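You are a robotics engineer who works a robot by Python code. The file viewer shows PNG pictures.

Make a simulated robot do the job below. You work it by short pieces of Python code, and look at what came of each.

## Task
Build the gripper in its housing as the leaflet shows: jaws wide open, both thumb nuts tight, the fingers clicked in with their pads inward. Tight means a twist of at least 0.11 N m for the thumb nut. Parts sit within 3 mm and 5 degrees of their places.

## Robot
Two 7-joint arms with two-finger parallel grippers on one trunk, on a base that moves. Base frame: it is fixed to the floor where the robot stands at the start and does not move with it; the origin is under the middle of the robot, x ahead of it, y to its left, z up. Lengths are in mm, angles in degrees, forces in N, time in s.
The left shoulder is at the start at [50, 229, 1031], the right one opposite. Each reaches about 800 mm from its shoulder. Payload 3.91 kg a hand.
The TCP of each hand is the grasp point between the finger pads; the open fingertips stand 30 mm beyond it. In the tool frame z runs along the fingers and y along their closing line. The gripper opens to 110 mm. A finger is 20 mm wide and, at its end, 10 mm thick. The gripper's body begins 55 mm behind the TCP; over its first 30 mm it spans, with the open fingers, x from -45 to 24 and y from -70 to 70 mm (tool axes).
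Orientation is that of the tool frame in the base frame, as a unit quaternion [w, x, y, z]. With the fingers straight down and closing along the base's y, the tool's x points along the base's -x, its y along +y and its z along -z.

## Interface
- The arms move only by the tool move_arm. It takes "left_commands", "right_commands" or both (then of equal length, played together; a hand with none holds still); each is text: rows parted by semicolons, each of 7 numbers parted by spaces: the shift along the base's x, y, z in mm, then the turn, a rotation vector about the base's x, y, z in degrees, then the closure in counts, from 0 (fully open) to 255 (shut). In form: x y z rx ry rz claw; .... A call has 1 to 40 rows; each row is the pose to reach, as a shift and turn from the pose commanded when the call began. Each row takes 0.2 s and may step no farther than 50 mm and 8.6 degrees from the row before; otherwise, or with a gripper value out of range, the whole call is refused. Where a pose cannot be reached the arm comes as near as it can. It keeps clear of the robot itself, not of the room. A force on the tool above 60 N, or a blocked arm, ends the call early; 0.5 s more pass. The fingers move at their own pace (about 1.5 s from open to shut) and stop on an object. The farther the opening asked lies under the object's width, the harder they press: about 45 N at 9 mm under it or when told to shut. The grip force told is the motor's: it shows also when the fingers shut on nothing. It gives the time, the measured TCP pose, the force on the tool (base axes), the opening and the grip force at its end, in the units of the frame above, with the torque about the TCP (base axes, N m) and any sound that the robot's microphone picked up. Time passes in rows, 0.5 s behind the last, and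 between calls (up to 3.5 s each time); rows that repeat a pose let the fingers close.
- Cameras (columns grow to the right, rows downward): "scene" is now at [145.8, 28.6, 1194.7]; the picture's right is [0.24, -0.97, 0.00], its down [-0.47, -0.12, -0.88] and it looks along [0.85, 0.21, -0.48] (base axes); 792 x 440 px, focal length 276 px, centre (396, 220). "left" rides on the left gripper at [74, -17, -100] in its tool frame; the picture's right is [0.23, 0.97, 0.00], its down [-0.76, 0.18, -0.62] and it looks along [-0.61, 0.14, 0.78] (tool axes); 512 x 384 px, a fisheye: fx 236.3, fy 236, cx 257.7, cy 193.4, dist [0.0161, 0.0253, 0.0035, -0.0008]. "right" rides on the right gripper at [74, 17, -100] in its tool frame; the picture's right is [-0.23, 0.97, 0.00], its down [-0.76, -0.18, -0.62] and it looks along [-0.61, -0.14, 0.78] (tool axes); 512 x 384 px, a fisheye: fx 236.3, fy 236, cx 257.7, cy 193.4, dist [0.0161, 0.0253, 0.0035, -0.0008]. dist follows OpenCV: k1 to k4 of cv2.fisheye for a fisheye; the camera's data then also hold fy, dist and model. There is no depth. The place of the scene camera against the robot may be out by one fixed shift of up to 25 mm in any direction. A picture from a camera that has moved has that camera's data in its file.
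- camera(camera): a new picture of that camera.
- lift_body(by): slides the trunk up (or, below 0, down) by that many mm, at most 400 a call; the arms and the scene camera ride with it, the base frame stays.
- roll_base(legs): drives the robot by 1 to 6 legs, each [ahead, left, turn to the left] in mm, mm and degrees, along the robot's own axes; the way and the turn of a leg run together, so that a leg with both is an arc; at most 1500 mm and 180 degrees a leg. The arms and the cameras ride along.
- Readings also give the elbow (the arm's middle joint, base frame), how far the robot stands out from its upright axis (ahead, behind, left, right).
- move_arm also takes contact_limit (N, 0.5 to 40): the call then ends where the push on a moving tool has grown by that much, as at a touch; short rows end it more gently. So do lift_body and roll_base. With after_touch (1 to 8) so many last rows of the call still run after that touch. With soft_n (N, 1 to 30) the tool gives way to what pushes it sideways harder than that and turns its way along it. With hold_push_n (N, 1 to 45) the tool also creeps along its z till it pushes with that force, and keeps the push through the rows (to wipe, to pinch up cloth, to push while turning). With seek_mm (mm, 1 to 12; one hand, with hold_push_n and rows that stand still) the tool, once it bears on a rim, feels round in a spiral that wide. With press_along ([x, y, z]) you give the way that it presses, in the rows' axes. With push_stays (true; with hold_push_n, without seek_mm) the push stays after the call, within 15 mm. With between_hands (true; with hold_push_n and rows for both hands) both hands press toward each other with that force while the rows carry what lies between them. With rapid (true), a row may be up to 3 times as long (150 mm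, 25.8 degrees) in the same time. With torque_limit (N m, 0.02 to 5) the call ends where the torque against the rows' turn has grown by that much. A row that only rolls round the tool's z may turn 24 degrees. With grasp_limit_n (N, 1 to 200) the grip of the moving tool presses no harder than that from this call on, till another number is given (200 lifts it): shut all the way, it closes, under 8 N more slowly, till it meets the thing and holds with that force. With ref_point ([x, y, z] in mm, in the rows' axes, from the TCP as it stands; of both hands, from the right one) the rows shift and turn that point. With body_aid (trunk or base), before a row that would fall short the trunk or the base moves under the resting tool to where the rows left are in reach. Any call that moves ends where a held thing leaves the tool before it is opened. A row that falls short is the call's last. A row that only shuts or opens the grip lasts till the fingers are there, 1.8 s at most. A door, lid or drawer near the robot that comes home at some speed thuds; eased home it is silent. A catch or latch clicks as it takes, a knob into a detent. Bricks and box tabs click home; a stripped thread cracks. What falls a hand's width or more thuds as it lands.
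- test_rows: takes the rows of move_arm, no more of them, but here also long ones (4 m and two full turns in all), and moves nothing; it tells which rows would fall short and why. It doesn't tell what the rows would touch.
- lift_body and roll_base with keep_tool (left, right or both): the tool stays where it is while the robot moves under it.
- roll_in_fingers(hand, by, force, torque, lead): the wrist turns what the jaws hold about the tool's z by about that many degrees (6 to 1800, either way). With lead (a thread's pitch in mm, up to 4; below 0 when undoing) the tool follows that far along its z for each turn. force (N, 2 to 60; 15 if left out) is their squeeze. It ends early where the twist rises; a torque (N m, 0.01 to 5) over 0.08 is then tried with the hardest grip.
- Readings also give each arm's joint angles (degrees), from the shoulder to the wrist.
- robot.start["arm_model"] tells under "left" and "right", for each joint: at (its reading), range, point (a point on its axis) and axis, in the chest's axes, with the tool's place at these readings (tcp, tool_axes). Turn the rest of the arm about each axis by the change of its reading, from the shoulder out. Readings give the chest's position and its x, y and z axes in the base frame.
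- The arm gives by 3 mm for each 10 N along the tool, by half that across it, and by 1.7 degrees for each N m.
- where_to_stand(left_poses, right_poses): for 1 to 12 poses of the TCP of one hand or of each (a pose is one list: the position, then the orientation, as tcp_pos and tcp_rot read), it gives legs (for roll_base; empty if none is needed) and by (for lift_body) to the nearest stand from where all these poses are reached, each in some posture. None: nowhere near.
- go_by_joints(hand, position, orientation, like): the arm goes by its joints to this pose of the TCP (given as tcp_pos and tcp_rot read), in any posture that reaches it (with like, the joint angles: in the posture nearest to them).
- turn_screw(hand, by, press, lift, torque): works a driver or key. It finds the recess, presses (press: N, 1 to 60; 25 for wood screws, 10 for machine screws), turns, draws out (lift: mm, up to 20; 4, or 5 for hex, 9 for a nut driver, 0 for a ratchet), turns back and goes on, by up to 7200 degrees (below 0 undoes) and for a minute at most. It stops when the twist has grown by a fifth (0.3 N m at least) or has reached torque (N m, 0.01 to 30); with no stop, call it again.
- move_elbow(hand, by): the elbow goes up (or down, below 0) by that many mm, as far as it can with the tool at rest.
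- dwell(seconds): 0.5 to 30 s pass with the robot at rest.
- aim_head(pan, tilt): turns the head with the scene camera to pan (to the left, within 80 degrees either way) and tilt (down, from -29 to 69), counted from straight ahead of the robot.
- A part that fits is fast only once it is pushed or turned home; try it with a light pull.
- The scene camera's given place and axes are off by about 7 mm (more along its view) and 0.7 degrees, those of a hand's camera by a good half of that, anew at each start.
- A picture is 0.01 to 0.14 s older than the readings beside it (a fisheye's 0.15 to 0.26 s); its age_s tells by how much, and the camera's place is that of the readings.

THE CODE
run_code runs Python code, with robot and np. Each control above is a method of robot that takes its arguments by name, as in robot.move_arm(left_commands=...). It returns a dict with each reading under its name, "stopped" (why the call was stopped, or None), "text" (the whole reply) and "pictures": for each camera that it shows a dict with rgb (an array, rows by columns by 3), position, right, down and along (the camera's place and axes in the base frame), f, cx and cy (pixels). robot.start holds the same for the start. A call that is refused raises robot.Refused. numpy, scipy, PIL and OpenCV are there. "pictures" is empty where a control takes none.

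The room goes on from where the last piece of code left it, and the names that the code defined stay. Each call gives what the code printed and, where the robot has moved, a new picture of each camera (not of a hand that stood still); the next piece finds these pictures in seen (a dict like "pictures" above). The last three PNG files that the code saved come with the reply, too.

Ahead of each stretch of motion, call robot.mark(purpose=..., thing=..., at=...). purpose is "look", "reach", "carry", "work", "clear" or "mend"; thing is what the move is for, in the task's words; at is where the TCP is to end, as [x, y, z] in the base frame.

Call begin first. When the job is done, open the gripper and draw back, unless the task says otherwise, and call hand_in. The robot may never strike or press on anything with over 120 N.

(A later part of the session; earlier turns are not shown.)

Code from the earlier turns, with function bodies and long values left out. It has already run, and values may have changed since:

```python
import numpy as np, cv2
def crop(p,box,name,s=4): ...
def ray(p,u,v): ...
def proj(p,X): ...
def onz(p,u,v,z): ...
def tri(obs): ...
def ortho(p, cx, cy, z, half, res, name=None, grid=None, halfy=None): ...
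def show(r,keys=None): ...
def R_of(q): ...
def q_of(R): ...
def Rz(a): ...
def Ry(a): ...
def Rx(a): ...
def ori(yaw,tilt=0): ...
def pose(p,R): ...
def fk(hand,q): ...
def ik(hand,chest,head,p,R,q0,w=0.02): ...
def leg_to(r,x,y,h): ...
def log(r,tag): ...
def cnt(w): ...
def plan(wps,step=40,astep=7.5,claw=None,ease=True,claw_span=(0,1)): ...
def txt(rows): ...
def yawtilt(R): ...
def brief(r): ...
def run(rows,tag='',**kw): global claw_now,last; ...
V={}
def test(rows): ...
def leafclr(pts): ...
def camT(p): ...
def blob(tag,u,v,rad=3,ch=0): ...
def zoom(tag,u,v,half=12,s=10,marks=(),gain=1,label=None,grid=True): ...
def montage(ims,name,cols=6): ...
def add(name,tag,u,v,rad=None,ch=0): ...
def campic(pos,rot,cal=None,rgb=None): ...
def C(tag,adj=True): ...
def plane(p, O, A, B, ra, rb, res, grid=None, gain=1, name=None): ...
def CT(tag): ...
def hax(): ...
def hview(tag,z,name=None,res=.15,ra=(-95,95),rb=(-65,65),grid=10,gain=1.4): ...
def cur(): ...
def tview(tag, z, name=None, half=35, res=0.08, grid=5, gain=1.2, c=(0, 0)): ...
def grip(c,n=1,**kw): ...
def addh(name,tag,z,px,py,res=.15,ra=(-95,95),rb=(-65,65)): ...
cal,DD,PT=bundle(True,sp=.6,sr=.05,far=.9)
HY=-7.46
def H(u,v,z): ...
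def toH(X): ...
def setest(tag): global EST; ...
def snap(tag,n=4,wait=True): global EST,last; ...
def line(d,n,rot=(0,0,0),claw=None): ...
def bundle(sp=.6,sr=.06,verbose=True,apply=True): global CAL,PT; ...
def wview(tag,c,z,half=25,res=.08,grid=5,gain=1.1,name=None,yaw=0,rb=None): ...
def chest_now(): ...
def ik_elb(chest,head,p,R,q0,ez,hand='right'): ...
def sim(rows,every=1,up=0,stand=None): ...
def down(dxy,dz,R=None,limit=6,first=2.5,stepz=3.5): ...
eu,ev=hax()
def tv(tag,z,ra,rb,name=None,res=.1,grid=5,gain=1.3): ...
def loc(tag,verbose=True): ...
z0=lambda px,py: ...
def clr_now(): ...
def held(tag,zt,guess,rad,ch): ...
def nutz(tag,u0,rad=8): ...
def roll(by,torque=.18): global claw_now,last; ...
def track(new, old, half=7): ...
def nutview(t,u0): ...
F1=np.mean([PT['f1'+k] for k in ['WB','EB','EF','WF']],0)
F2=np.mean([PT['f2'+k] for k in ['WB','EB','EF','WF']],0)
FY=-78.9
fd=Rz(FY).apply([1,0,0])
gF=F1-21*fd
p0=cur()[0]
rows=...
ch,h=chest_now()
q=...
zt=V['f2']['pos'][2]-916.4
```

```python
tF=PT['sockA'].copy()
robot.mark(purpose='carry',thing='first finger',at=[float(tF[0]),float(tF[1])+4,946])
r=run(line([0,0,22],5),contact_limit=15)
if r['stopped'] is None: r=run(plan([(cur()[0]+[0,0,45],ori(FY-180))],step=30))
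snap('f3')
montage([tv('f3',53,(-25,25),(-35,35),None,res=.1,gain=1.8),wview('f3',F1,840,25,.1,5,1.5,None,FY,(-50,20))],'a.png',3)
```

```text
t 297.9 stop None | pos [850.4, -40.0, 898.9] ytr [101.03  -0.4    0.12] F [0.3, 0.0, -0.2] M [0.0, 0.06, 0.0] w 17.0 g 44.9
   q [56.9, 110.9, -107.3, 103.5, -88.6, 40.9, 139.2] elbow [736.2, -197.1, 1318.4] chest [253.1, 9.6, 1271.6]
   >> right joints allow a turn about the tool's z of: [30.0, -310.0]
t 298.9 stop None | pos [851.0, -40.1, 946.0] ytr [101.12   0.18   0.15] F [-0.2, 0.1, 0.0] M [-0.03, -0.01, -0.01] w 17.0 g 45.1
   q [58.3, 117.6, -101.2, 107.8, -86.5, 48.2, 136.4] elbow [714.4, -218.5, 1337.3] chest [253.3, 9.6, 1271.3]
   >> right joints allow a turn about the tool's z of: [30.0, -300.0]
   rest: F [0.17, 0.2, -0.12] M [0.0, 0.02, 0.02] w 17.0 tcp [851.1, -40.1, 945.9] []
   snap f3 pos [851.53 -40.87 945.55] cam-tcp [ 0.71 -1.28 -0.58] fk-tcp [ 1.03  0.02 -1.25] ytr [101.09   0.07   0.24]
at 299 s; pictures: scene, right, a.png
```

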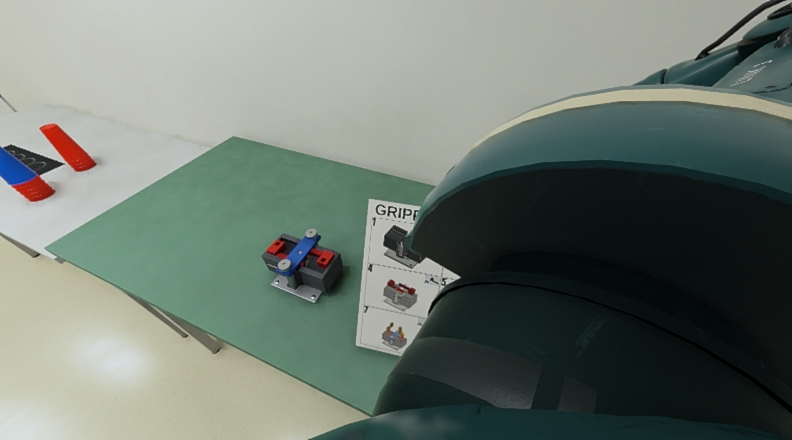

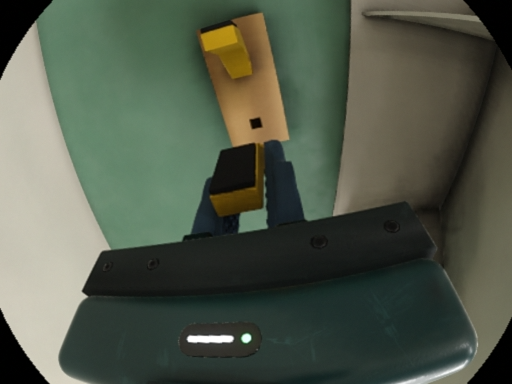

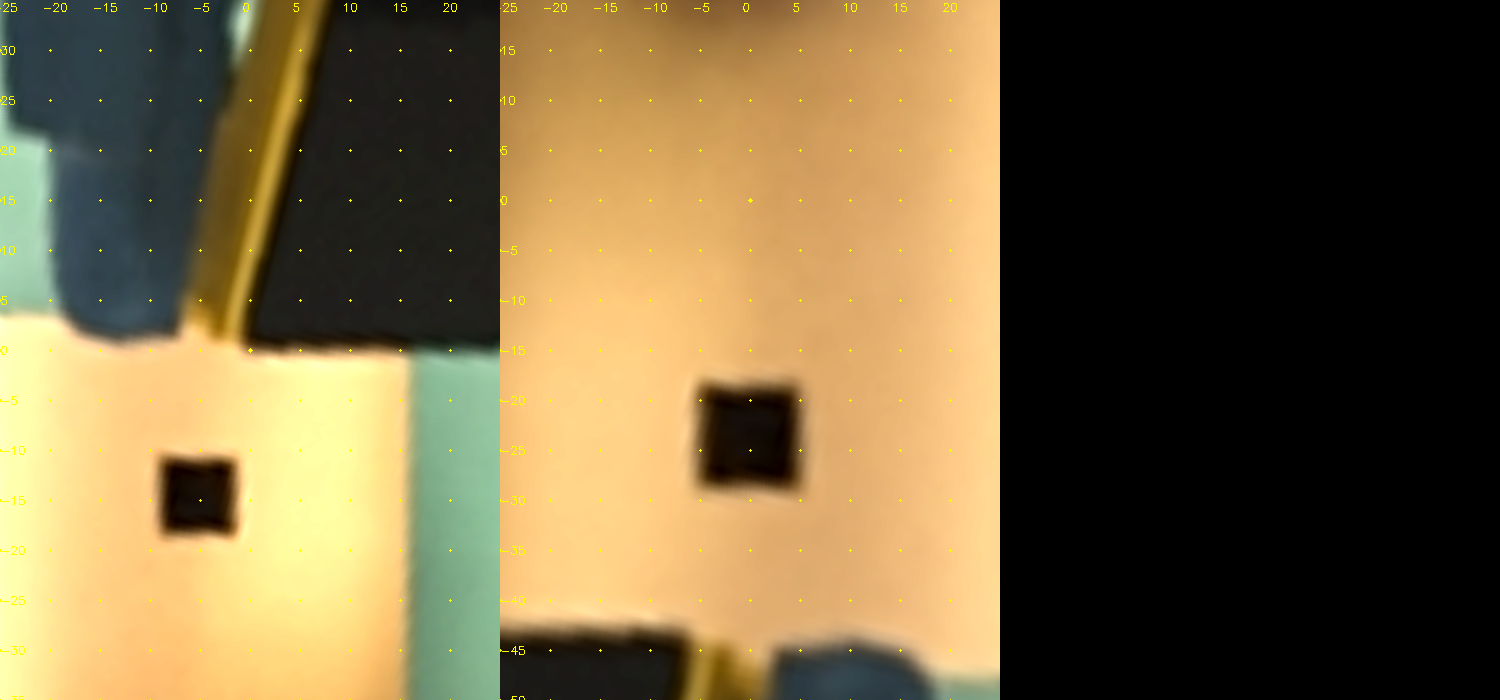

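```python
def fview(t,z,rb,gain=1.3): return wview(t,F2,z,35,.15,10,gain,None,FY,rb)
montage([fview(t,916.4,(-15,15)) for t in ['f0','f2','f3']],'a.png',3)
montage([fview(t,840,(-120,15),1.5) for t in ['f0','f2','f3']],'b.png',3)
```

```text
at 299 s; pictures: a.png, b.png
```

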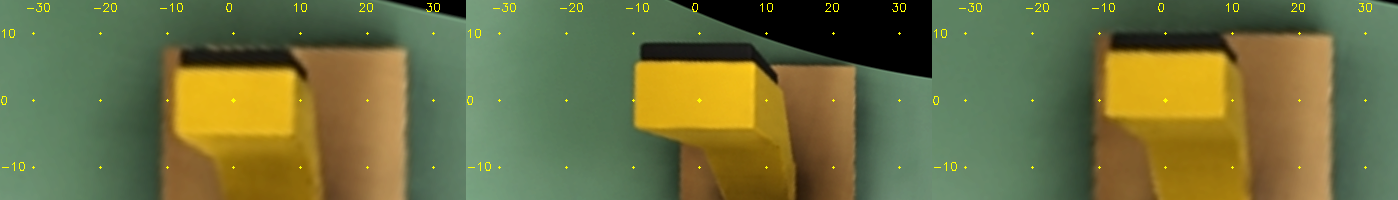

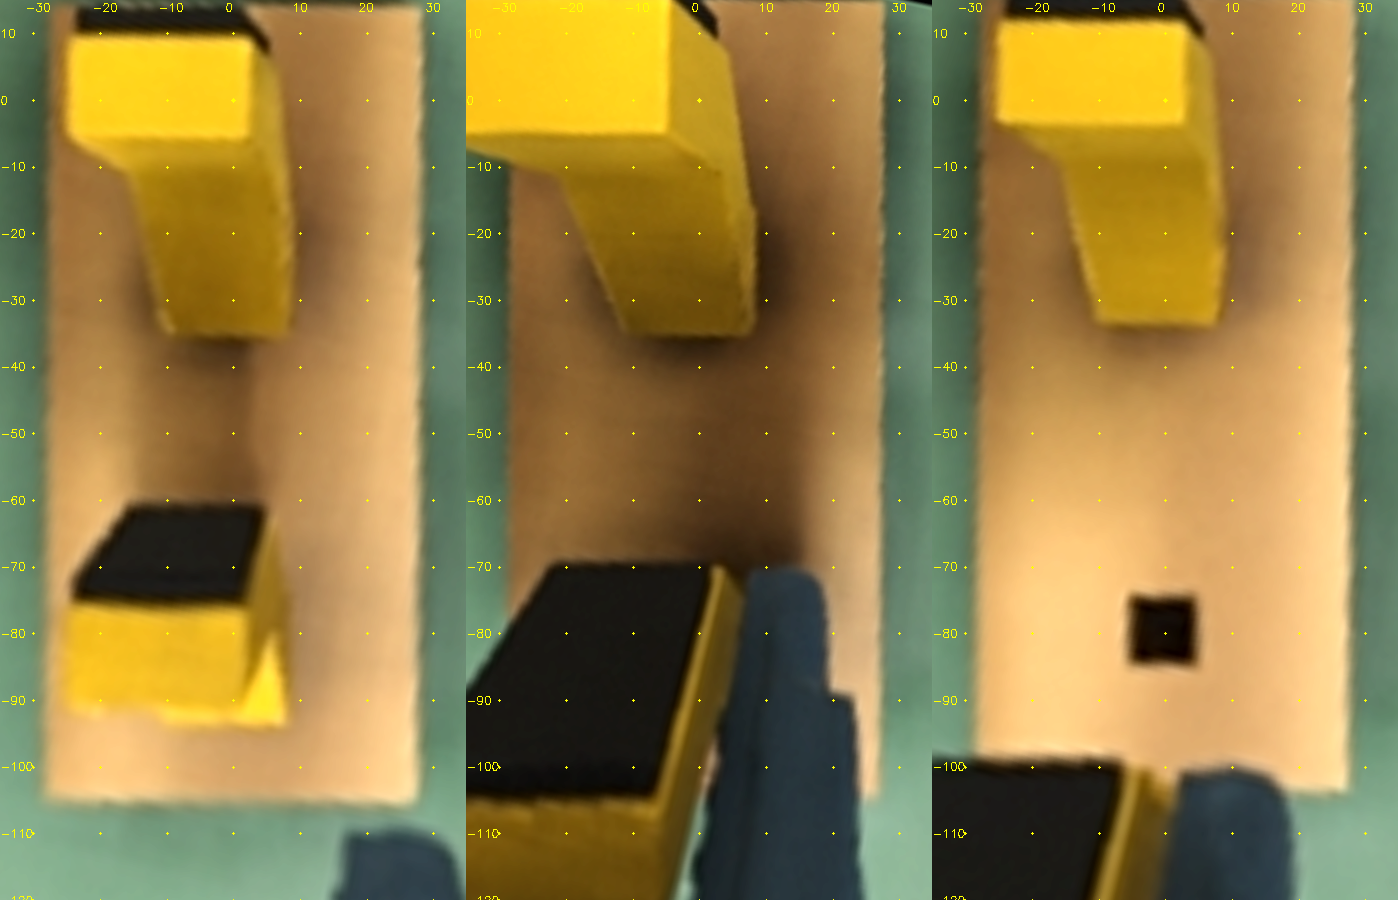

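```python
Rf=V['f2']['rot']; ten=np.array([20.6,-.5,-37.5])+Rf.inv().apply(-25*fd+[0,0,-76.5]); print(ten)
RpA=Rz(HY+90-FY)*Rf; print(yawtilt(RpA))
sA_=PT['sockA'].copy(); fin=sA_-RpA.apply(ten); print(fin,toH(fin))
app=fin+[0,0,26]; p0=cur()[0]
rows=plan([([862,30,995],ori(-238)),([850,200,1018],ori(-185)),([770,305,1020],ori(-135)),(app+[12,2,36],ori(-102)),(app,RpA)],step=44,astep=8.4)
test(rows); q=sim(rows,2)
ch,h=chest_now(); q,e,pts=ik('right',ch,h,fin,RpA,q); print(q.round(),pts[3].round(),leafclr(pts[[1,3,5]]))
```

```text
[-4.86 -0.67 38.85]
[-97.51  -0.35   0.14]
[680.34 307.59 946.93] [  0.79 -56.54 946.93]
every row is in reach
0 [855. -25. 959.] [ 59. 117. -98. 108. -86.  52. 133.] err 0.0 elb [ 717. -218. 1334.] clr 151
2 [862.  31. 995.] [ 60. 113. -88. 108. -87.  63. 123.] err 0.0 elb [ 732. -202. 1323.] clr 177
4 [ 861.   88. 1007.] [ 62. 105. -82. 106. -89.  69. 113.] err 0.0 elb [ 755. -172. 1303.] clr 184
6 [ 857.  144. 1014.] [ 64.  96. -78. 103. -91.  75. 102.] err 0.0 elb [ 774. -135. 1281.] clr 187
8 [ 851.  194. 1018.] [ 66.  88. -76.  99. -93.  80.  89.] err 0.0 elb [ 787.  -95. 1262.] clr 179
10 [ 837.  239. 1019.] [ 68.  80. -75.  95. -95.  83.  76.] err 0.0 elb [ 793.  -56. 1248.] clr 168
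12 [ 808.  281. 1020.] [ 69.  73. -76.  94. -96.  85.  65.] err 0.0 elb [ 794.  -18. 1237.] clr 160
14 [ 774.  304. 1020.] [ 70.  68. -76.  96. -98.  86.  55.] err 0.0 elb [ 793.    5. 1231.] clr 151
16 [ 736.  308. 1018.] [ 71.  67. -77. 101. -98.  87.  45.] err 0.0 elb [ 791.   13. 1228.] clr 139
18 [ 696.  310. 1010.] [  70.   64.  -78.  106. -100.   86.   36.] err 0.0 elb [ 789.   25. 1223.] clr 126
20 [680. 308. 973.] [  66.   63.  -81.  107. -104.   82.   32.] err 0.0 elb [ 786.   29. 1210.] clr 96
[  64.   62.  -82.  105. -106.   78.   32.] [ 784.   32. 1201.] 76.31362394467844
at 299 s; pictures: scene
```

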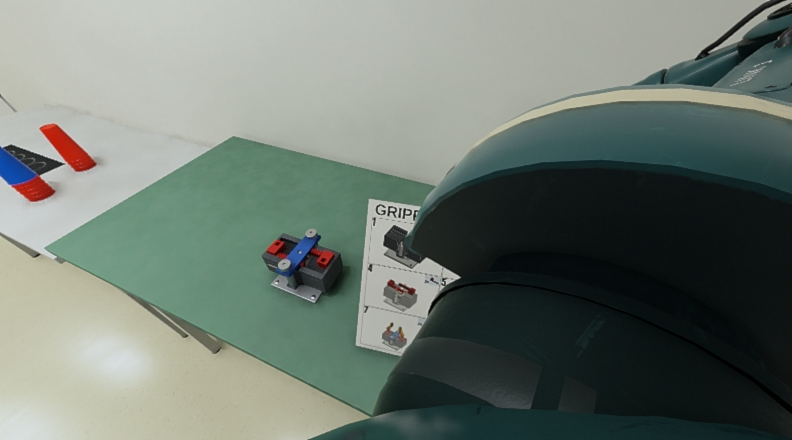

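```python
rows=plan([([862,30,995],ori(-238)),([850,200,1018],ori(-185)),([770,305,1020],ori(-135)),(app+[12,2,36],ori(-102))],step=44,astep=8.4)
r=run(rows)
r=robot.move_elbow(hand='right',by=float(np.clip(1300-r['right_elbow'][2],20,100))); last=r; brief(r)
r=run(plan([(app+[1,0,12],RpA),(app,RpA)],step=16)); snap('f4'); print(clr_now())
hview('f4',898,'a.png',rb=(-75,75)); tv('f4',-37.3,(-25,25),(-55,15),'b.png',res=.1,gain=1.2);
```

```text
t 303.8 stop None | pos [691.5, 310.3, 1007.9] ytr [-102.02    0.16    0.02] F [-0.3, -0.7, -0.1] M [-0.02, 0.03, 0.05] w 17.0 g 44.7
   q [68.2, 63.4, -76.1, 106.2, -100.7, 87.3, 34.2] elbow [788.9, 25.3, 1212.5] chest [252.2, 10.1, 1269.7]
   >> right joints allow a turn about the tool's z of: [140.0, -200.0]
t 305.5 stop None | pos [691.6, 310.3, 1008.2] ytr [-102.09    0.18   -0.14] F [-0.3, 0.1, 0.2] M [0.05, 0.02, 0.03] w 17.0 g 44.6
   q [105.7, 60.3, -123.2, 106.2, -87.6, 69.3, 35.6] elbow [786.7, 45.5, 1302.7] chest [252.6, 9.7, 1269.7]
t 306.7 stop None | pos [679.7, 308.5, 973.9] ytr [-97.29  -0.41   0.06] F [-0.1, -0.6, -1.1] M [-0.02, 0.0, -0.01] w 17.0 g 44.7
   q [101.0, 58.6, -124.0, 106.4, -91.6, 64.6, 34.1] elbow [785.1, 56.2, 1290.1] chest [252.6, 9.7, 1269.8]
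   >> right joints allow a turn about the tool's z of: [130.0, -200.0]
   rest: F [0.09, -0.22, -0.51] M [-0.01, -0.02, 0.0] w 17.0 tcp [679.6, 308.6, 974.0] []
   snap f4 pos [680.48 308.34 973.98] cam-tcp [ 1.46 -0.43 -0.04] fk-tcp [1.4  1.29 0.34] ytr [-97.4   -0.26  -0.  ]
122.09020268400629
at 307 s; pictures: scene, right, a.png, b.png
```

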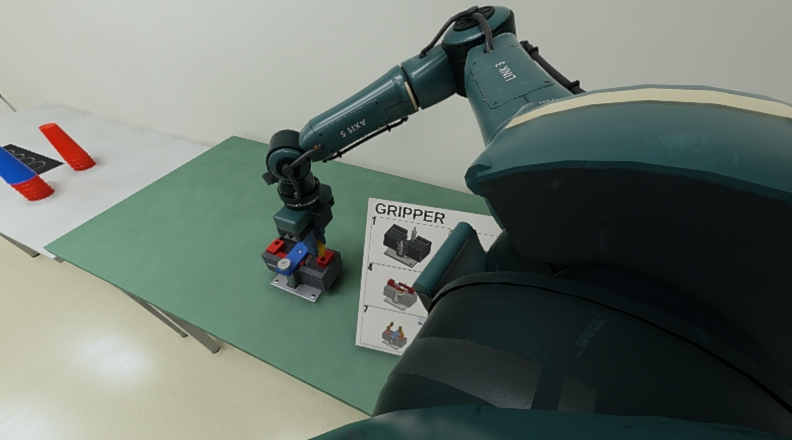

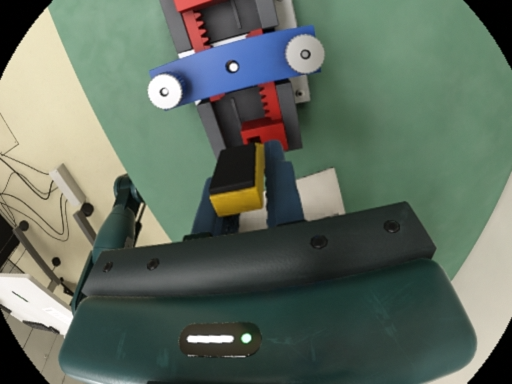

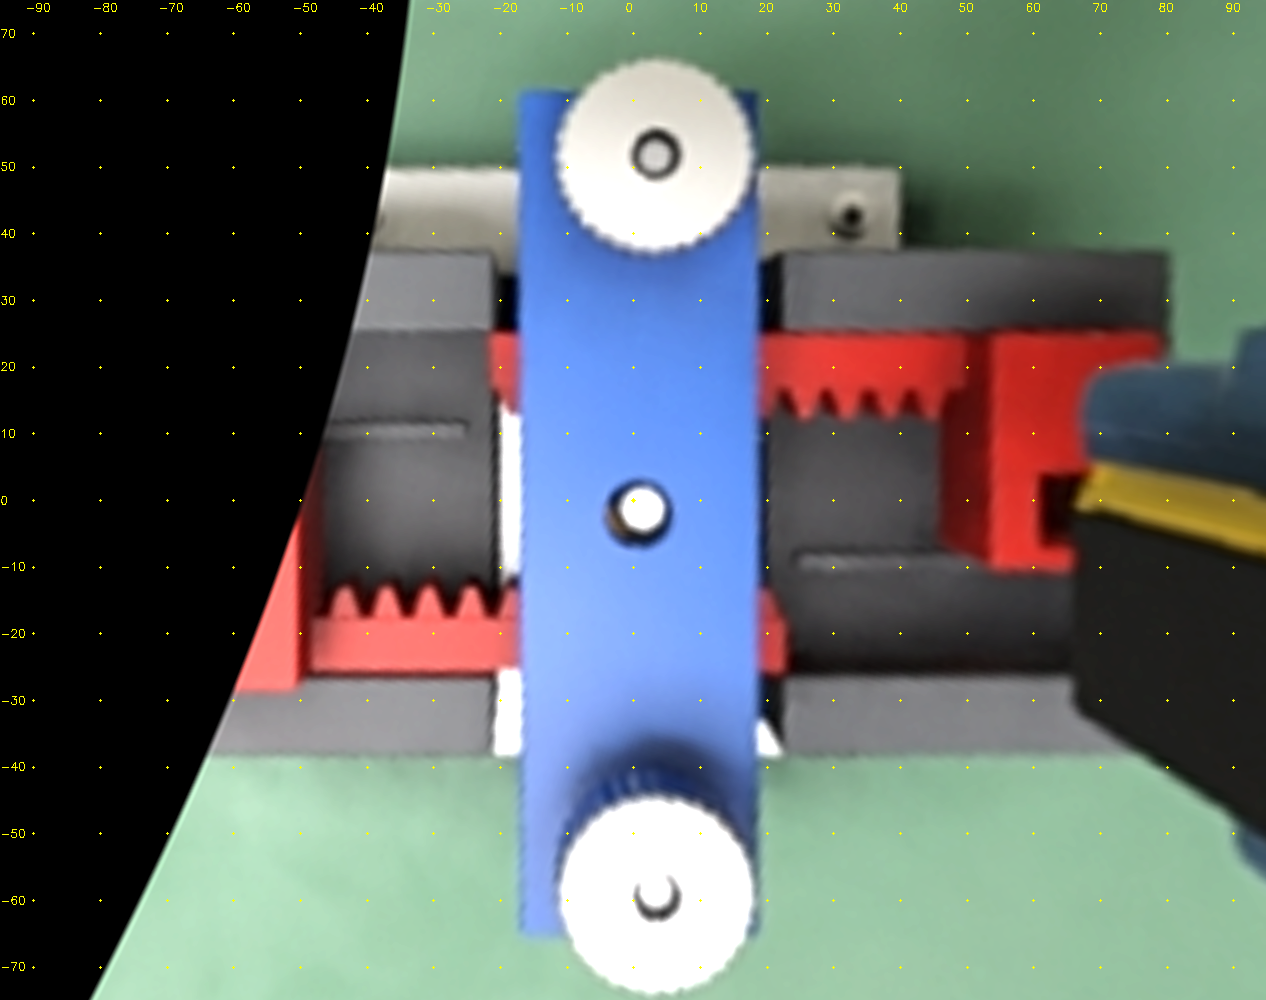

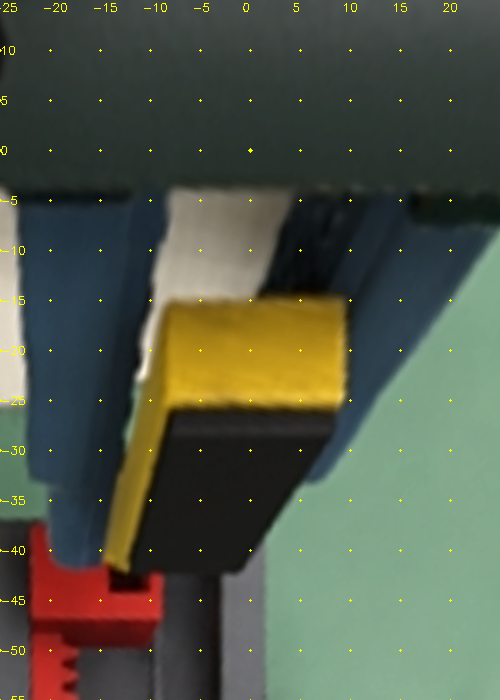

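```python
for n,(px,py) in dict(cPM=(1170,250),iPM=(782,250),iPP=(493,252),iMP=(494,756),iMM=(783,756),scrPM=(851,215)).items(): addh(n,'f4',898,px,py,rb=(-75,75))
h=loc('f4'); ten[1]=-.25; fin=sA_-RpA.apply(ten); print(toH(fin))
p0=cur()[0]
r=down(fin-p0,30,RpA,5,first=3,stepz=3.5)
snap('f5'); track('f5','f4'); loc('f5')
```

```text
loc f4 d [ 0.56  0.49 -0.07  0.01 -0.01 -0.03] cost 3.5 n 6 H [  1.32 -55.22 973.91]
[  0.37 -56.54 946.93]
t 310.1 stop stopped in row 10 (right hand): the force on the tool changed by as much as was asked; the commanded pose now lies on the row's line, as far along as the tool got | pos [679.0, 307.7, 948.2] ytr [-97.37  -1.1    0.66] F [0.3, 0.2, 1.1] M [0.14, -0.04, -0.01] w 17.0 g 45.2
   q [97.4, 57.5, -124.6, 105.6, -95.3, 61.1, 36.2] elbow [782.3, 63.2, 1280.1] chest [252.5, 9.7, 1269.7]
   >> right joints allow a turn about the tool's z of: [130.0, -200.0] | heard: snap | stopped in row 10 (right hand): the force on the tool changed by as much as was asked; the commanded pose now lies on the row's line, as far along as the tool got
   rest: F [-0.21, 0.37, 1.56] M [0.28, -0.07, 0.02] w 17.0 tcp [679.3, 307.7, 948.4] []
   snap f5 pos [680.78 307.76 948.59] cam-tcp [2.47 0.1  0.31] fk-tcp [-0.04  1.72  0.31] ytr [-97.34  -0.91   0.44]
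loc f5 d [-1.28  0.61  0.54  0.07  0.02  0.01] cost 19.2 n 5 H [ -0.15 -55.87 949.12]
at 311 s; pictures: scene, right
```

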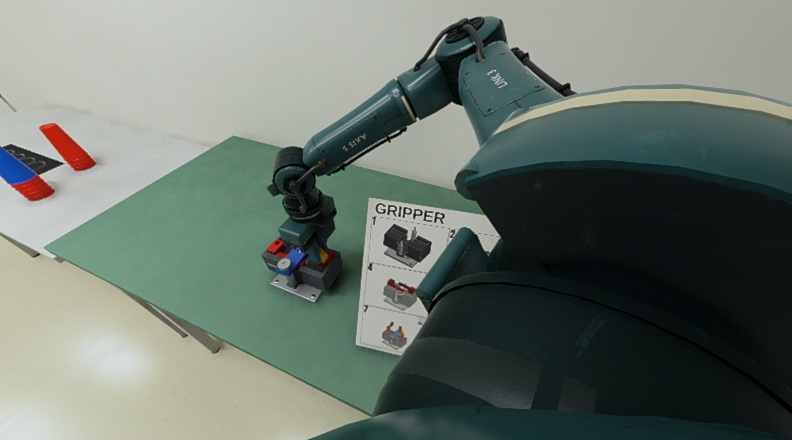

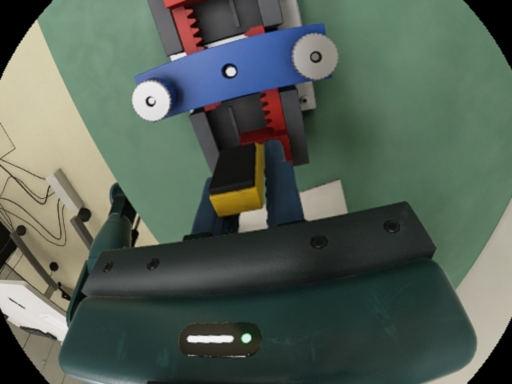

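```python
robot.mark(purpose='work',thing='first finger',at=[float(x) for x in fin])
r=run(line([0,0,0],8),hold_push_n=14)
snap('f6')
hview('f6',898,'a.png',rb=(-75,75)); tv('f6',-37.3,(-25,25),(-55,15),'b.png',res=.1,gain=1.2);
```

```text
t 312.4 stop None | pos [678.9, 307.6, 947.7] ytr [-97.54  -1.34   0.56] F [-0.1, -2.4, 13.0] M [0.35, -0.17, -0.04] w 17.0 g 44.9
   q [97.1, 57.6, -124.5, 105.5, -95.4, 60.9, 36.2] elbow [784.4, 62.5, 1279.9] chest [251.4, 7.9, 1269.4]
   >> right_mean force: [0.35, -1.94, 12.17] | right joints allow a turn about the tool's z of: [130.0, -200.0]
   rest: F [0.29, -1.98, 13.03] M [0.32, -0.13, -0.03] w 17.0 tcp [678.9, 307.6, 947.7] []
   snap f6 pos [678.48 307.31 947.38] cam-tcp [-0.7  -0.48 -0.53] fk-tcp [-0.08  0.63 -0.29] ytr [-97.48  -1.4    0.54]
at 313 s; pictures: scene, a.png, b.png
```

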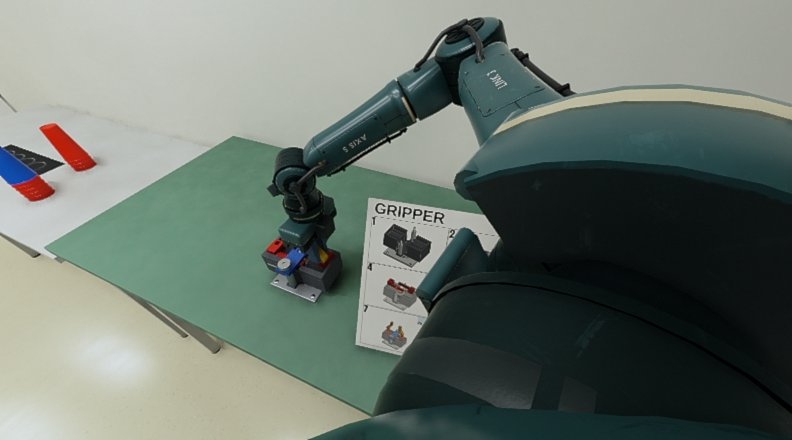

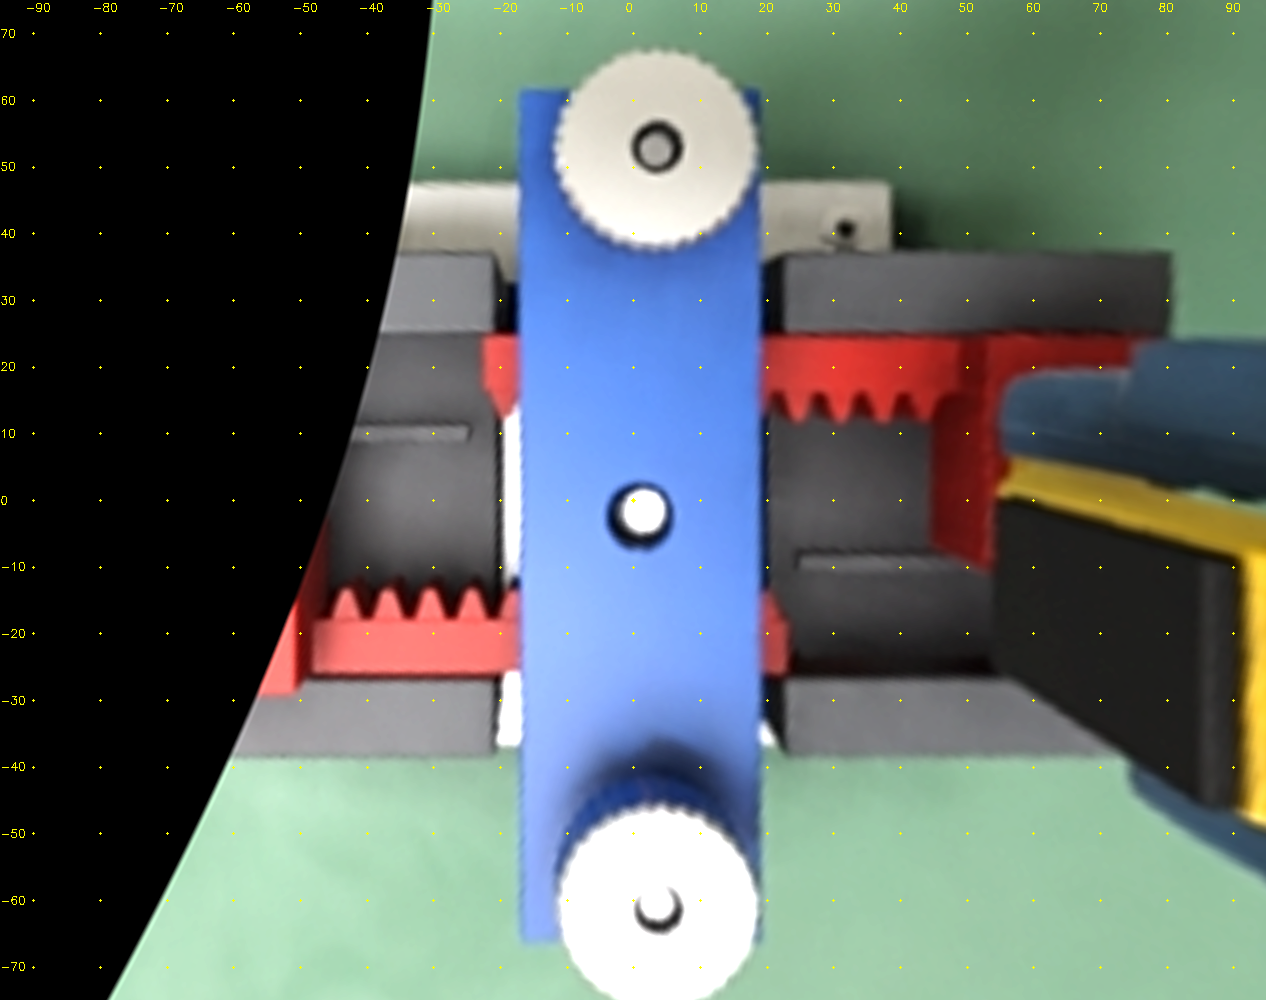

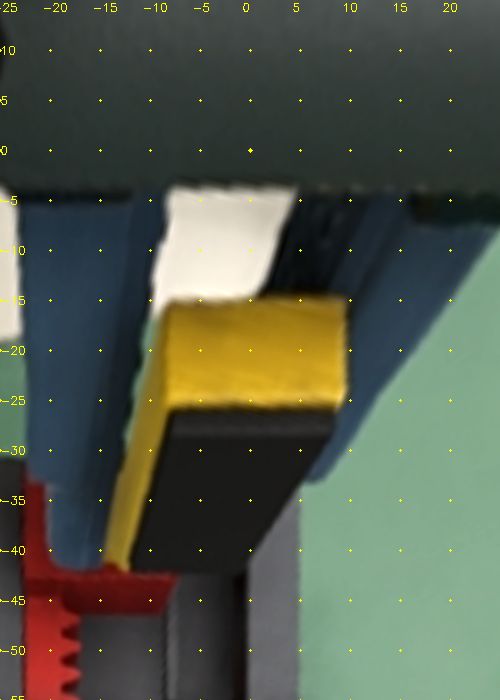

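```python
rows=line([0,0,5.2],3); rows[:,:3]+=np.outer([.3,.7,1],-1.3*ev); rows=np.vstack([rows,rows[-1:],rows[-1:]])
r=run(rows); snap('f7')
hview('f7',898,'a.png',rb=(-75,75));
```

```text
t 314.0 stop None | pos [678.1, 307.0, 947.2] ytr [-97.38  -1.09   0.5 ] F [0.3, 1.7, 2.3] M [0.33, -0.15, 0.04] w 17.0 g 44.9
   q [97.3, 57.8, -124.4, 105.8, -95.3, 61.2, 36.1] elbow [782.5, 61.6, 1281.9] chest [252.3, 9.5, 1269.6]
   >> right_mean force: [0.51, 1.25, 2.73] | right joints allow a turn about the tool's z of: [130.0, -200.0]
   rest: F [-0.12, 0.42, 2.7] M [0.32, -0.1, 0.02] w 17.0 tcp [678.1, 306.9, 947.2] []
   snap f7 pos [678.46 306.55 947.11] cam-tcp [ 0.6  -0.59 -0.14] fk-tcp [0.98 1.14 1.26] ytr [-97.47  -1.18   0.51]
at 315 s; pictures: scene, a.png
```

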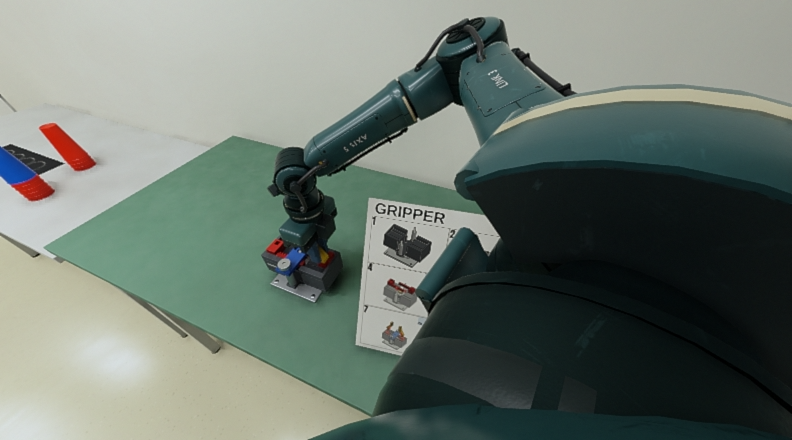

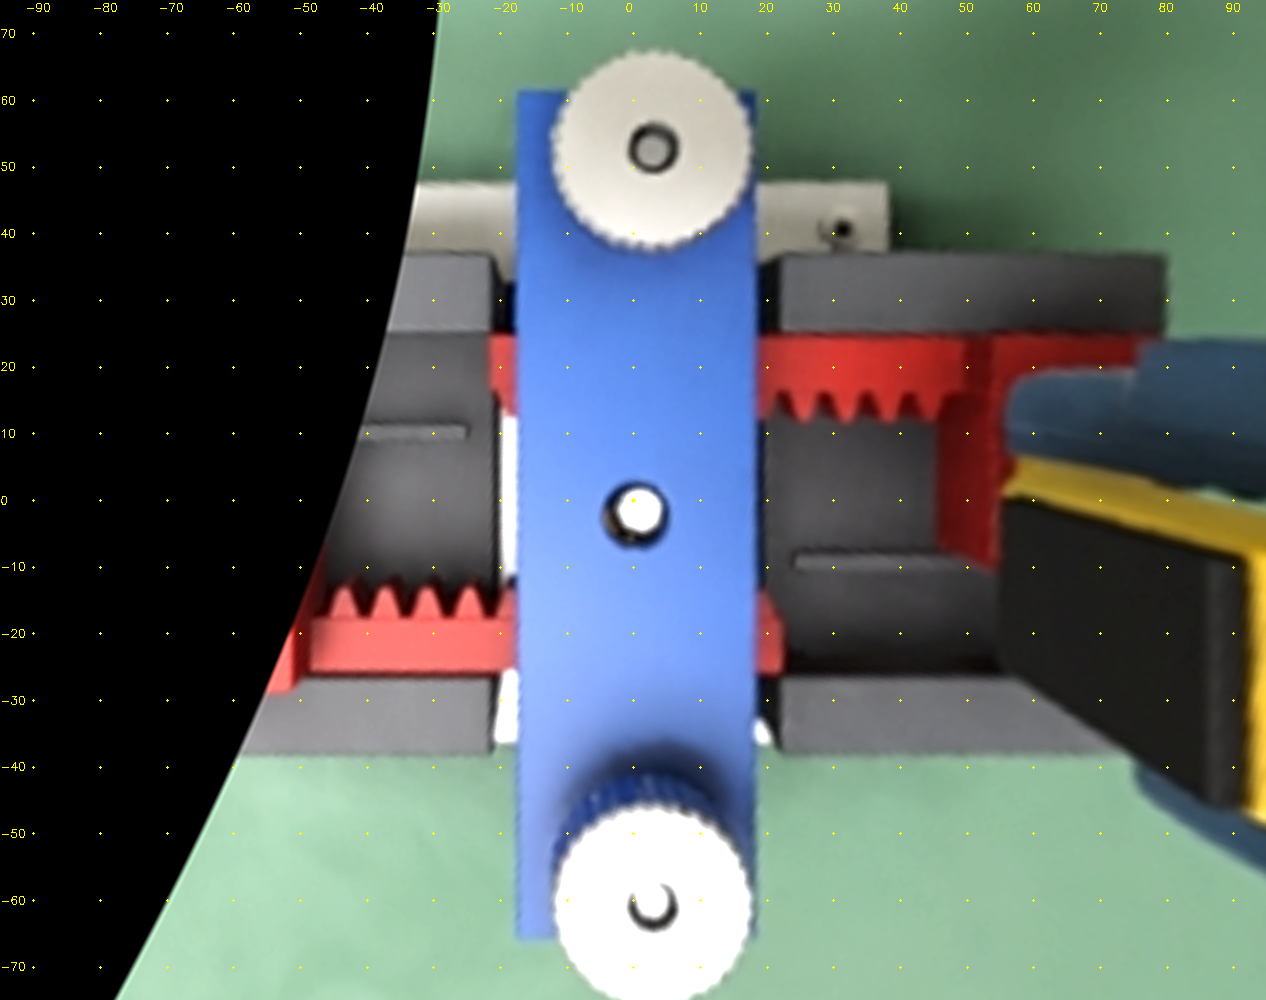

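```python
rows=line([0,0,4.2],4,rot=(.55,-.2,0)); rows=np.vstack([rows,rows[-1:],rows[-1:]])
r=run(rows); snap('f8')
hview('f8',898,'a.png',rb=(-75,75));
```

```text
t 315.8 stop None | pos [680.0, 306.6, 948.6] ytr [-97.13  -0.74   0.2 ] F [1.3, 1.4, -4.1] M [-0.05, 0.08, 0.06] w 17.0 g 45.0
   q [97.3, 58.0, -124.3, 105.8, -94.8, 61.4, 35.5] elbow [786.0, 63.2, 1282.4] chest [253.0, 9.4, 1268.2]
   >> right_mean force: [-0.06, 2.14, -4.16] | right joints allow a turn about the tool's z of: [130.0, -200.0]
   rest: F [0.39, 1.63, -4.6] M [-0.05, 0.08, 0.0] w 17.0 tcp [680.0, 306.6, 948.7] []
   snap f8 pos [680.27 306.39 948.74] cam-tcp [ 0.46 -0.36  0.06] fk-tcp [-0.53 -0.06 -1.73] ytr [-97.24  -0.76   0.21]
at 316 s; pictures: scene, a.png
```

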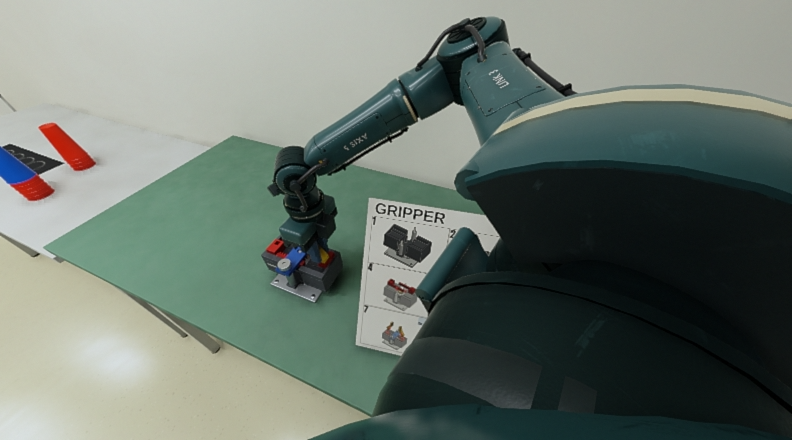

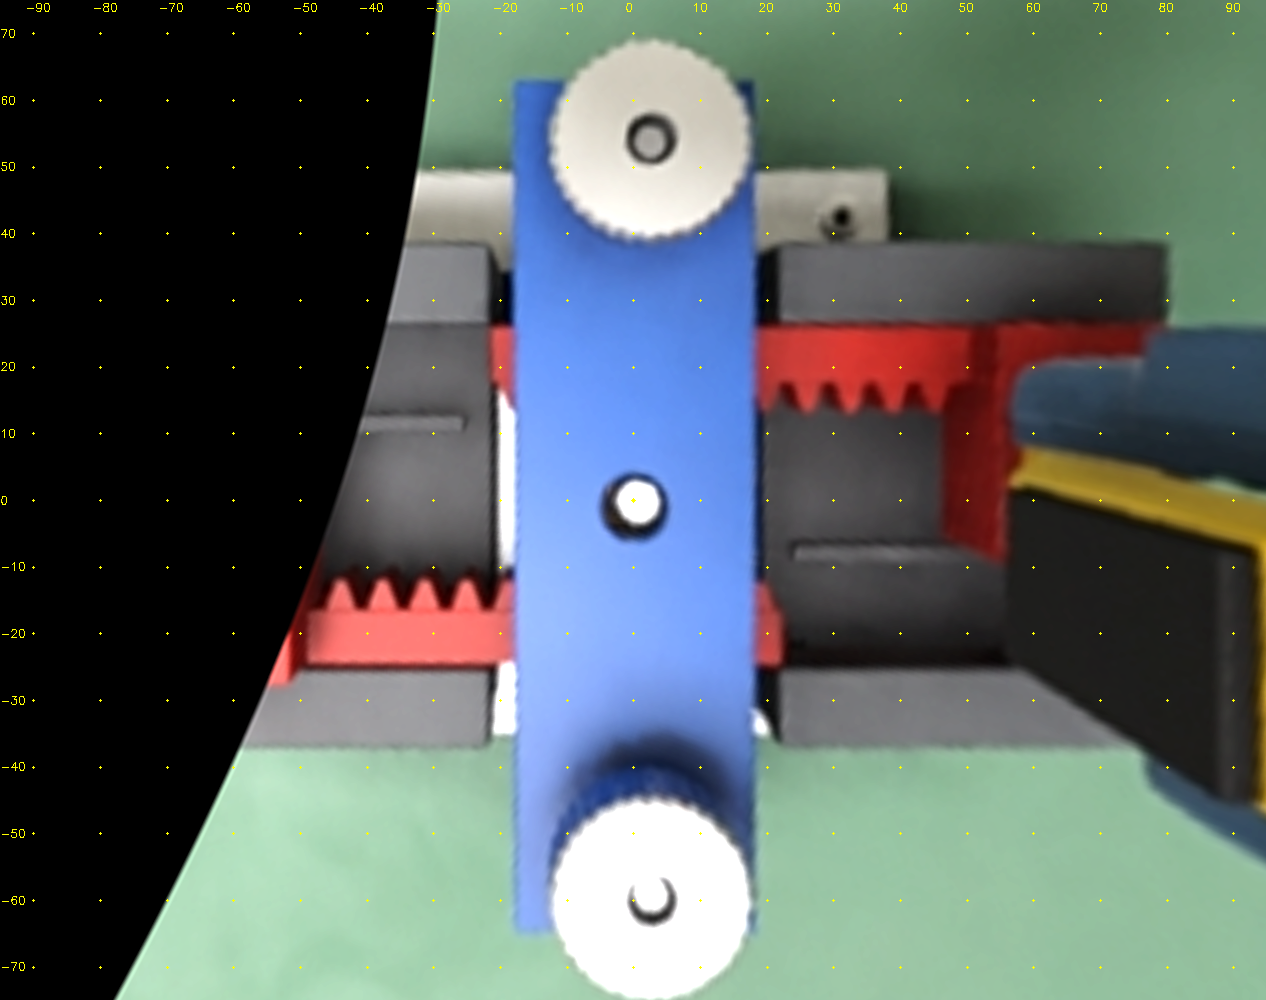

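```python
robot.mark(purpose='clear',thing='first finger',at=[682,307,1032])
r=run(np.array([[0,.3,-2.4,0,0,0,255],[0,.3,-2.4,0,0,0,255],[0,.3,-2.4,0,0,0,cnt(36)]],float))
gF=F2-21*fd; gF[2]=879; p0,R0=cur()
r=run(plan([(p0+[0,0,85],ori(-97.4))],step=40)); snap('f9')
robot.mark(purpose='reach',thing='second finger',at=[float(x) for x in gF])
rows=plan([([790,285,1040],ori(-93)),([872,130,1025],ori(-87)),(gF+[3,25,112],ori(FY-1)),(gF+[0,0,78],ori(FY))],step=46)
test(rows); q=sim(rows,2)
ch,h=chest_now()
for z in (930,900,879):
    q,e,pts=ik('right',ch,h,[gF[0],gF[1],z],ori(FY),q); print(q.round(),pts[3].round(),leafclr(pts[[1,3,5]]))
hview('f9',898,'a.png',rb=(-75,75));
```

```text
t 317.2 stop None | pos [680.2, 306.1, 948.7] ytr [-97.54  -0.93   0.51] F [0.0, 0.7, 0.9] M [-0.01, 0.01, 0.02] w 36.0 g 0.1
   q [97.3, 58.1, -124.3, 106.0, -95.3, 61.4, 36.2] elbow [786.0, 63.2, 1282.4] chest [252.6, 9.0, 1268.3]
   >> right_mean force: [-0.01, 0.27, -0.63] | right joints allow a turn about the tool's z of: [130.0, -200.0]
t 318.5 stop None | pos [679.2, 305.8, 1032.4] ytr [-97.54  -0.15  -0.17] F [-0.1, -0.4, 0.7] M [-0.02, -0.02, -0.01] w 36.0 g 0.0
   q [109.0, 61.6, -122.1, 110.2, -86.6, 72.4, 33.4] elbow [785.5, 36.4, 1312.2] chest [252.8, 8.5, 1266.9]
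   >> right joints allow a turn about the tool's z of: [140.0, -200.0]
   rest: F [-0.18, -0.03, -0.02] M [0.01, -0.03, 0.0] w 36.0 tcp [679.0, 306.0, 1032.7] []
   snap f9 pos [ 679.14  305.66 1032.43] cam-tcp [ 0.24 -0.57 -0.44] fk-tcp [ 0.01 -0.69  0.09] ytr [-97.55  -0.23  -0.19]
every row is in reach
0 [ 703.  305. 1035.] [ 109.   63. -122.  107.  -86.   73.   28.] err 0.0 elb [ 789.   28. 1308.] clr 166
2 [ 786.  287. 1040.] [ 111.   70. -122.   98.  -85.   76.    9.] err 0.0 elb [ 794.   -6. 1300.] clr 181
4 [ 843.  226. 1035.] [ 113.   81. -123.   96.  -88.   79.   -6.] err 0.0 elb [ 793.  -66. 1281.] clr 192
6 [ 871.  146. 1027.] [ 114.   96. -121.  100.  -94.   84.  -18.] err 0.0 elb [ 773. -137. 1251.] clr 169
8 [ 871.   61. 1018.] [ 112.  112. -115.  106.  -99.   88.  -29.] err 0.0 elb [ 732. -205. 1222.] clr 137
10 [ 867.  -24. 1005.] [ 108.  126. -110.  109. -102.   88.  -43.] err 0.0 elb [ 679. -258. 1209.] clr 121
12 [862. -86. 970.] [ 106.  135. -113.  107. -104.   83.  -55.] err 0.0 elb [ 639. -284. 1202.] clr 100
13 [861. -93. 957.] [ 106.  136. -115.  106. -105.   81.  -57.] err 0.0 elb [ 635. -285. 1200.] clr 93
[ 108.  135. -120.  103. -107.   77.  -57.] [ 638. -282. 1192.] 77.21588325695802
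[ 111.  134. -126.  100. -109.   73.  -57.] [ 641. -277. 1183.] 59.91367503590637
[ 113.  134. -130.   98. -110.   71.  -58.] [ 644. -272. 1175.] 48.29247100793355
at 319 s; pictures: scene, right, a.png
```

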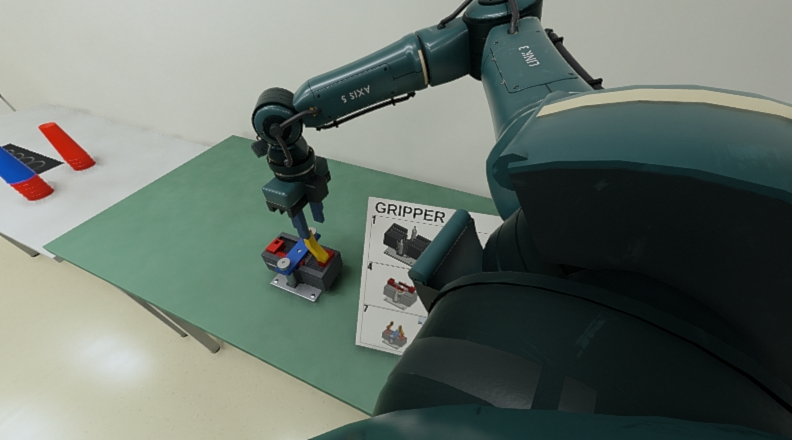

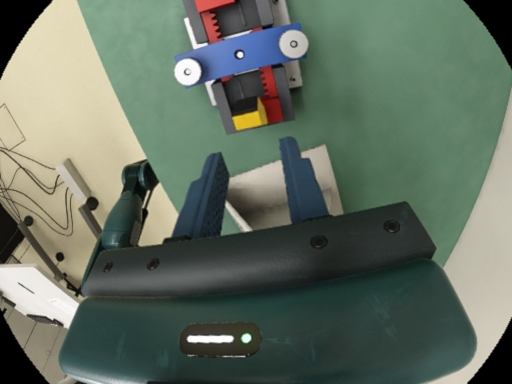

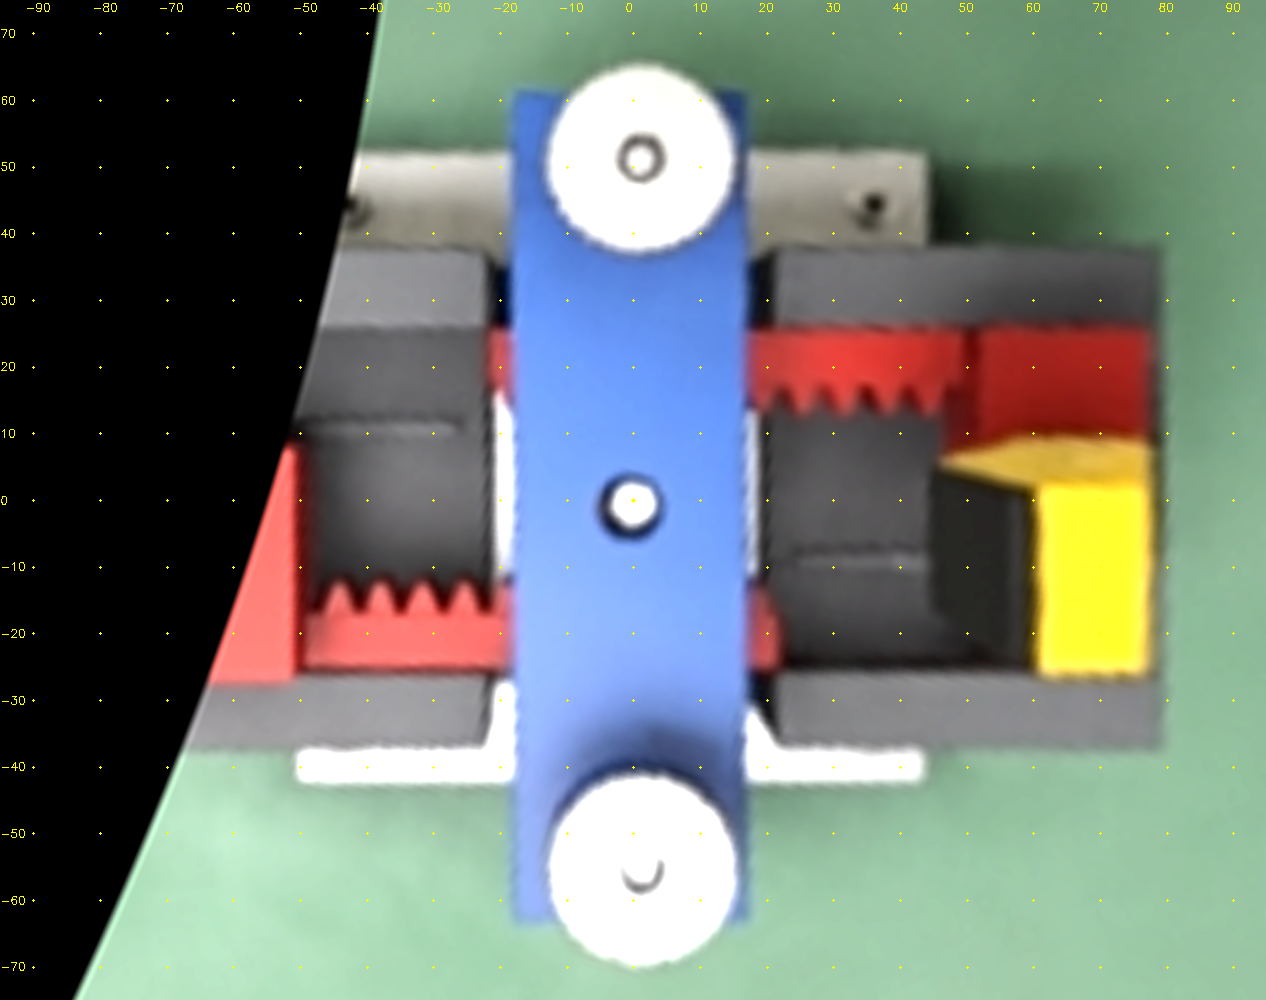

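```python
rows=plan([([790,285,1040],ori(-93)),([872,130,1025],ori(-87)),(gF+[3,25,112],ori(FY-1)),(gF+[0,0,85],ori(FY))],step=46)
r=run(rows); print(clr_now())
r=robot.move_elbow(hand='right',by=float(np.clip(1300-r['right_elbow'][2],20,110))); last=r; brief(r)
snap('e0'); print(clr_now())
rows=plan([(gF,ori(FY))],step=22); sim(rows)
zt=V['e0']['pos'][2]-916.4
montage([tv('e0',zt,(-35,35),(-60,40),None,res=.13,gain=1.2),tv('e0',zt+76.5,(-35,35),(-75,25),None,res=.13,gain=1.2)],'a.png',2)
```

```text
t 321.9 stop None | pos [861.4, -93.3, 964.3] ytr [-78.55  -0.07   0.09] F [-0.2, 0.2, -0.8] M [-0.02, -0.01, -0.01] w 36.0 g 0.0
   q [106.9, 136.0, -113.8, 106.0, -105.0, 82.0, -57.6] elbow [631.7, -284.6, 1200.8] chest [252.4, 9.4, 1269.3]
   >> right joints allow a turn about the tool's z of: [240.0, -110.0]
96.17284715404719
t 323.4 stop None | pos [861.3, -93.0, 964.3] ytr [-78.72  -0.06   0.25] F [-0.4, -0.1, 0.2] M [-0.01, 0.0, 0.02] w 36.0 g 0.1
   q [77.8, 128.4, -108.3, 106.1, -90.3, 60.9, -54.4] elbow [665.4, -273.7, 1299.9] chest [252.4, 9.2, 1267.8]
   rest: F [0.13, -0.1, 0.21] M [-0.01, -0.01, 0.01] w 36.0 tcp [861.2, -93.2, 964.3] []
   snap e0 pos [861.28 -94.48 964.71] cam-tcp [ 0.14 -2.13  0.68] fk-tcp [-0.71  0.08 -0.16] ytr [-78.82  -0.06   0.17]
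140.57176733852788
0 [861. -94. 955.] [  78.  128. -110.  105.  -91.   60.  -54.] err 0.0 elb [ 669. -269. 1296.] clr 136
1 [861. -94. 936.] [  79.  126. -114.  104.  -91.   57.  -54.] err 0.0 elb [ 676. -265. 1291.] clr 126
2 [861. -94. 918.] [  80.  124. -118.  102.  -92.   54.  -53.] err 0.0 elb [ 683. -259. 1285.] clr 117
3 [861. -94. 899.] [  81.  122. -122.  100.  -92.   51.  -53.] err 0.0 elb [ 691. -253. 1280.] clr 110
4 [861. -93. 885.] [  83.  120. -125.   98.  -93.   48.  -53.] err 0.0 elb [ 697. -248. 1275.] clr 105
5 [861. -93. 879.] [  83.  119. -126.   98.  -92.   47.  -53.] err 0.0 elb [ 700. -245. 1273.] clr 102
at 324 s; pictures: scene, right, a.png
```

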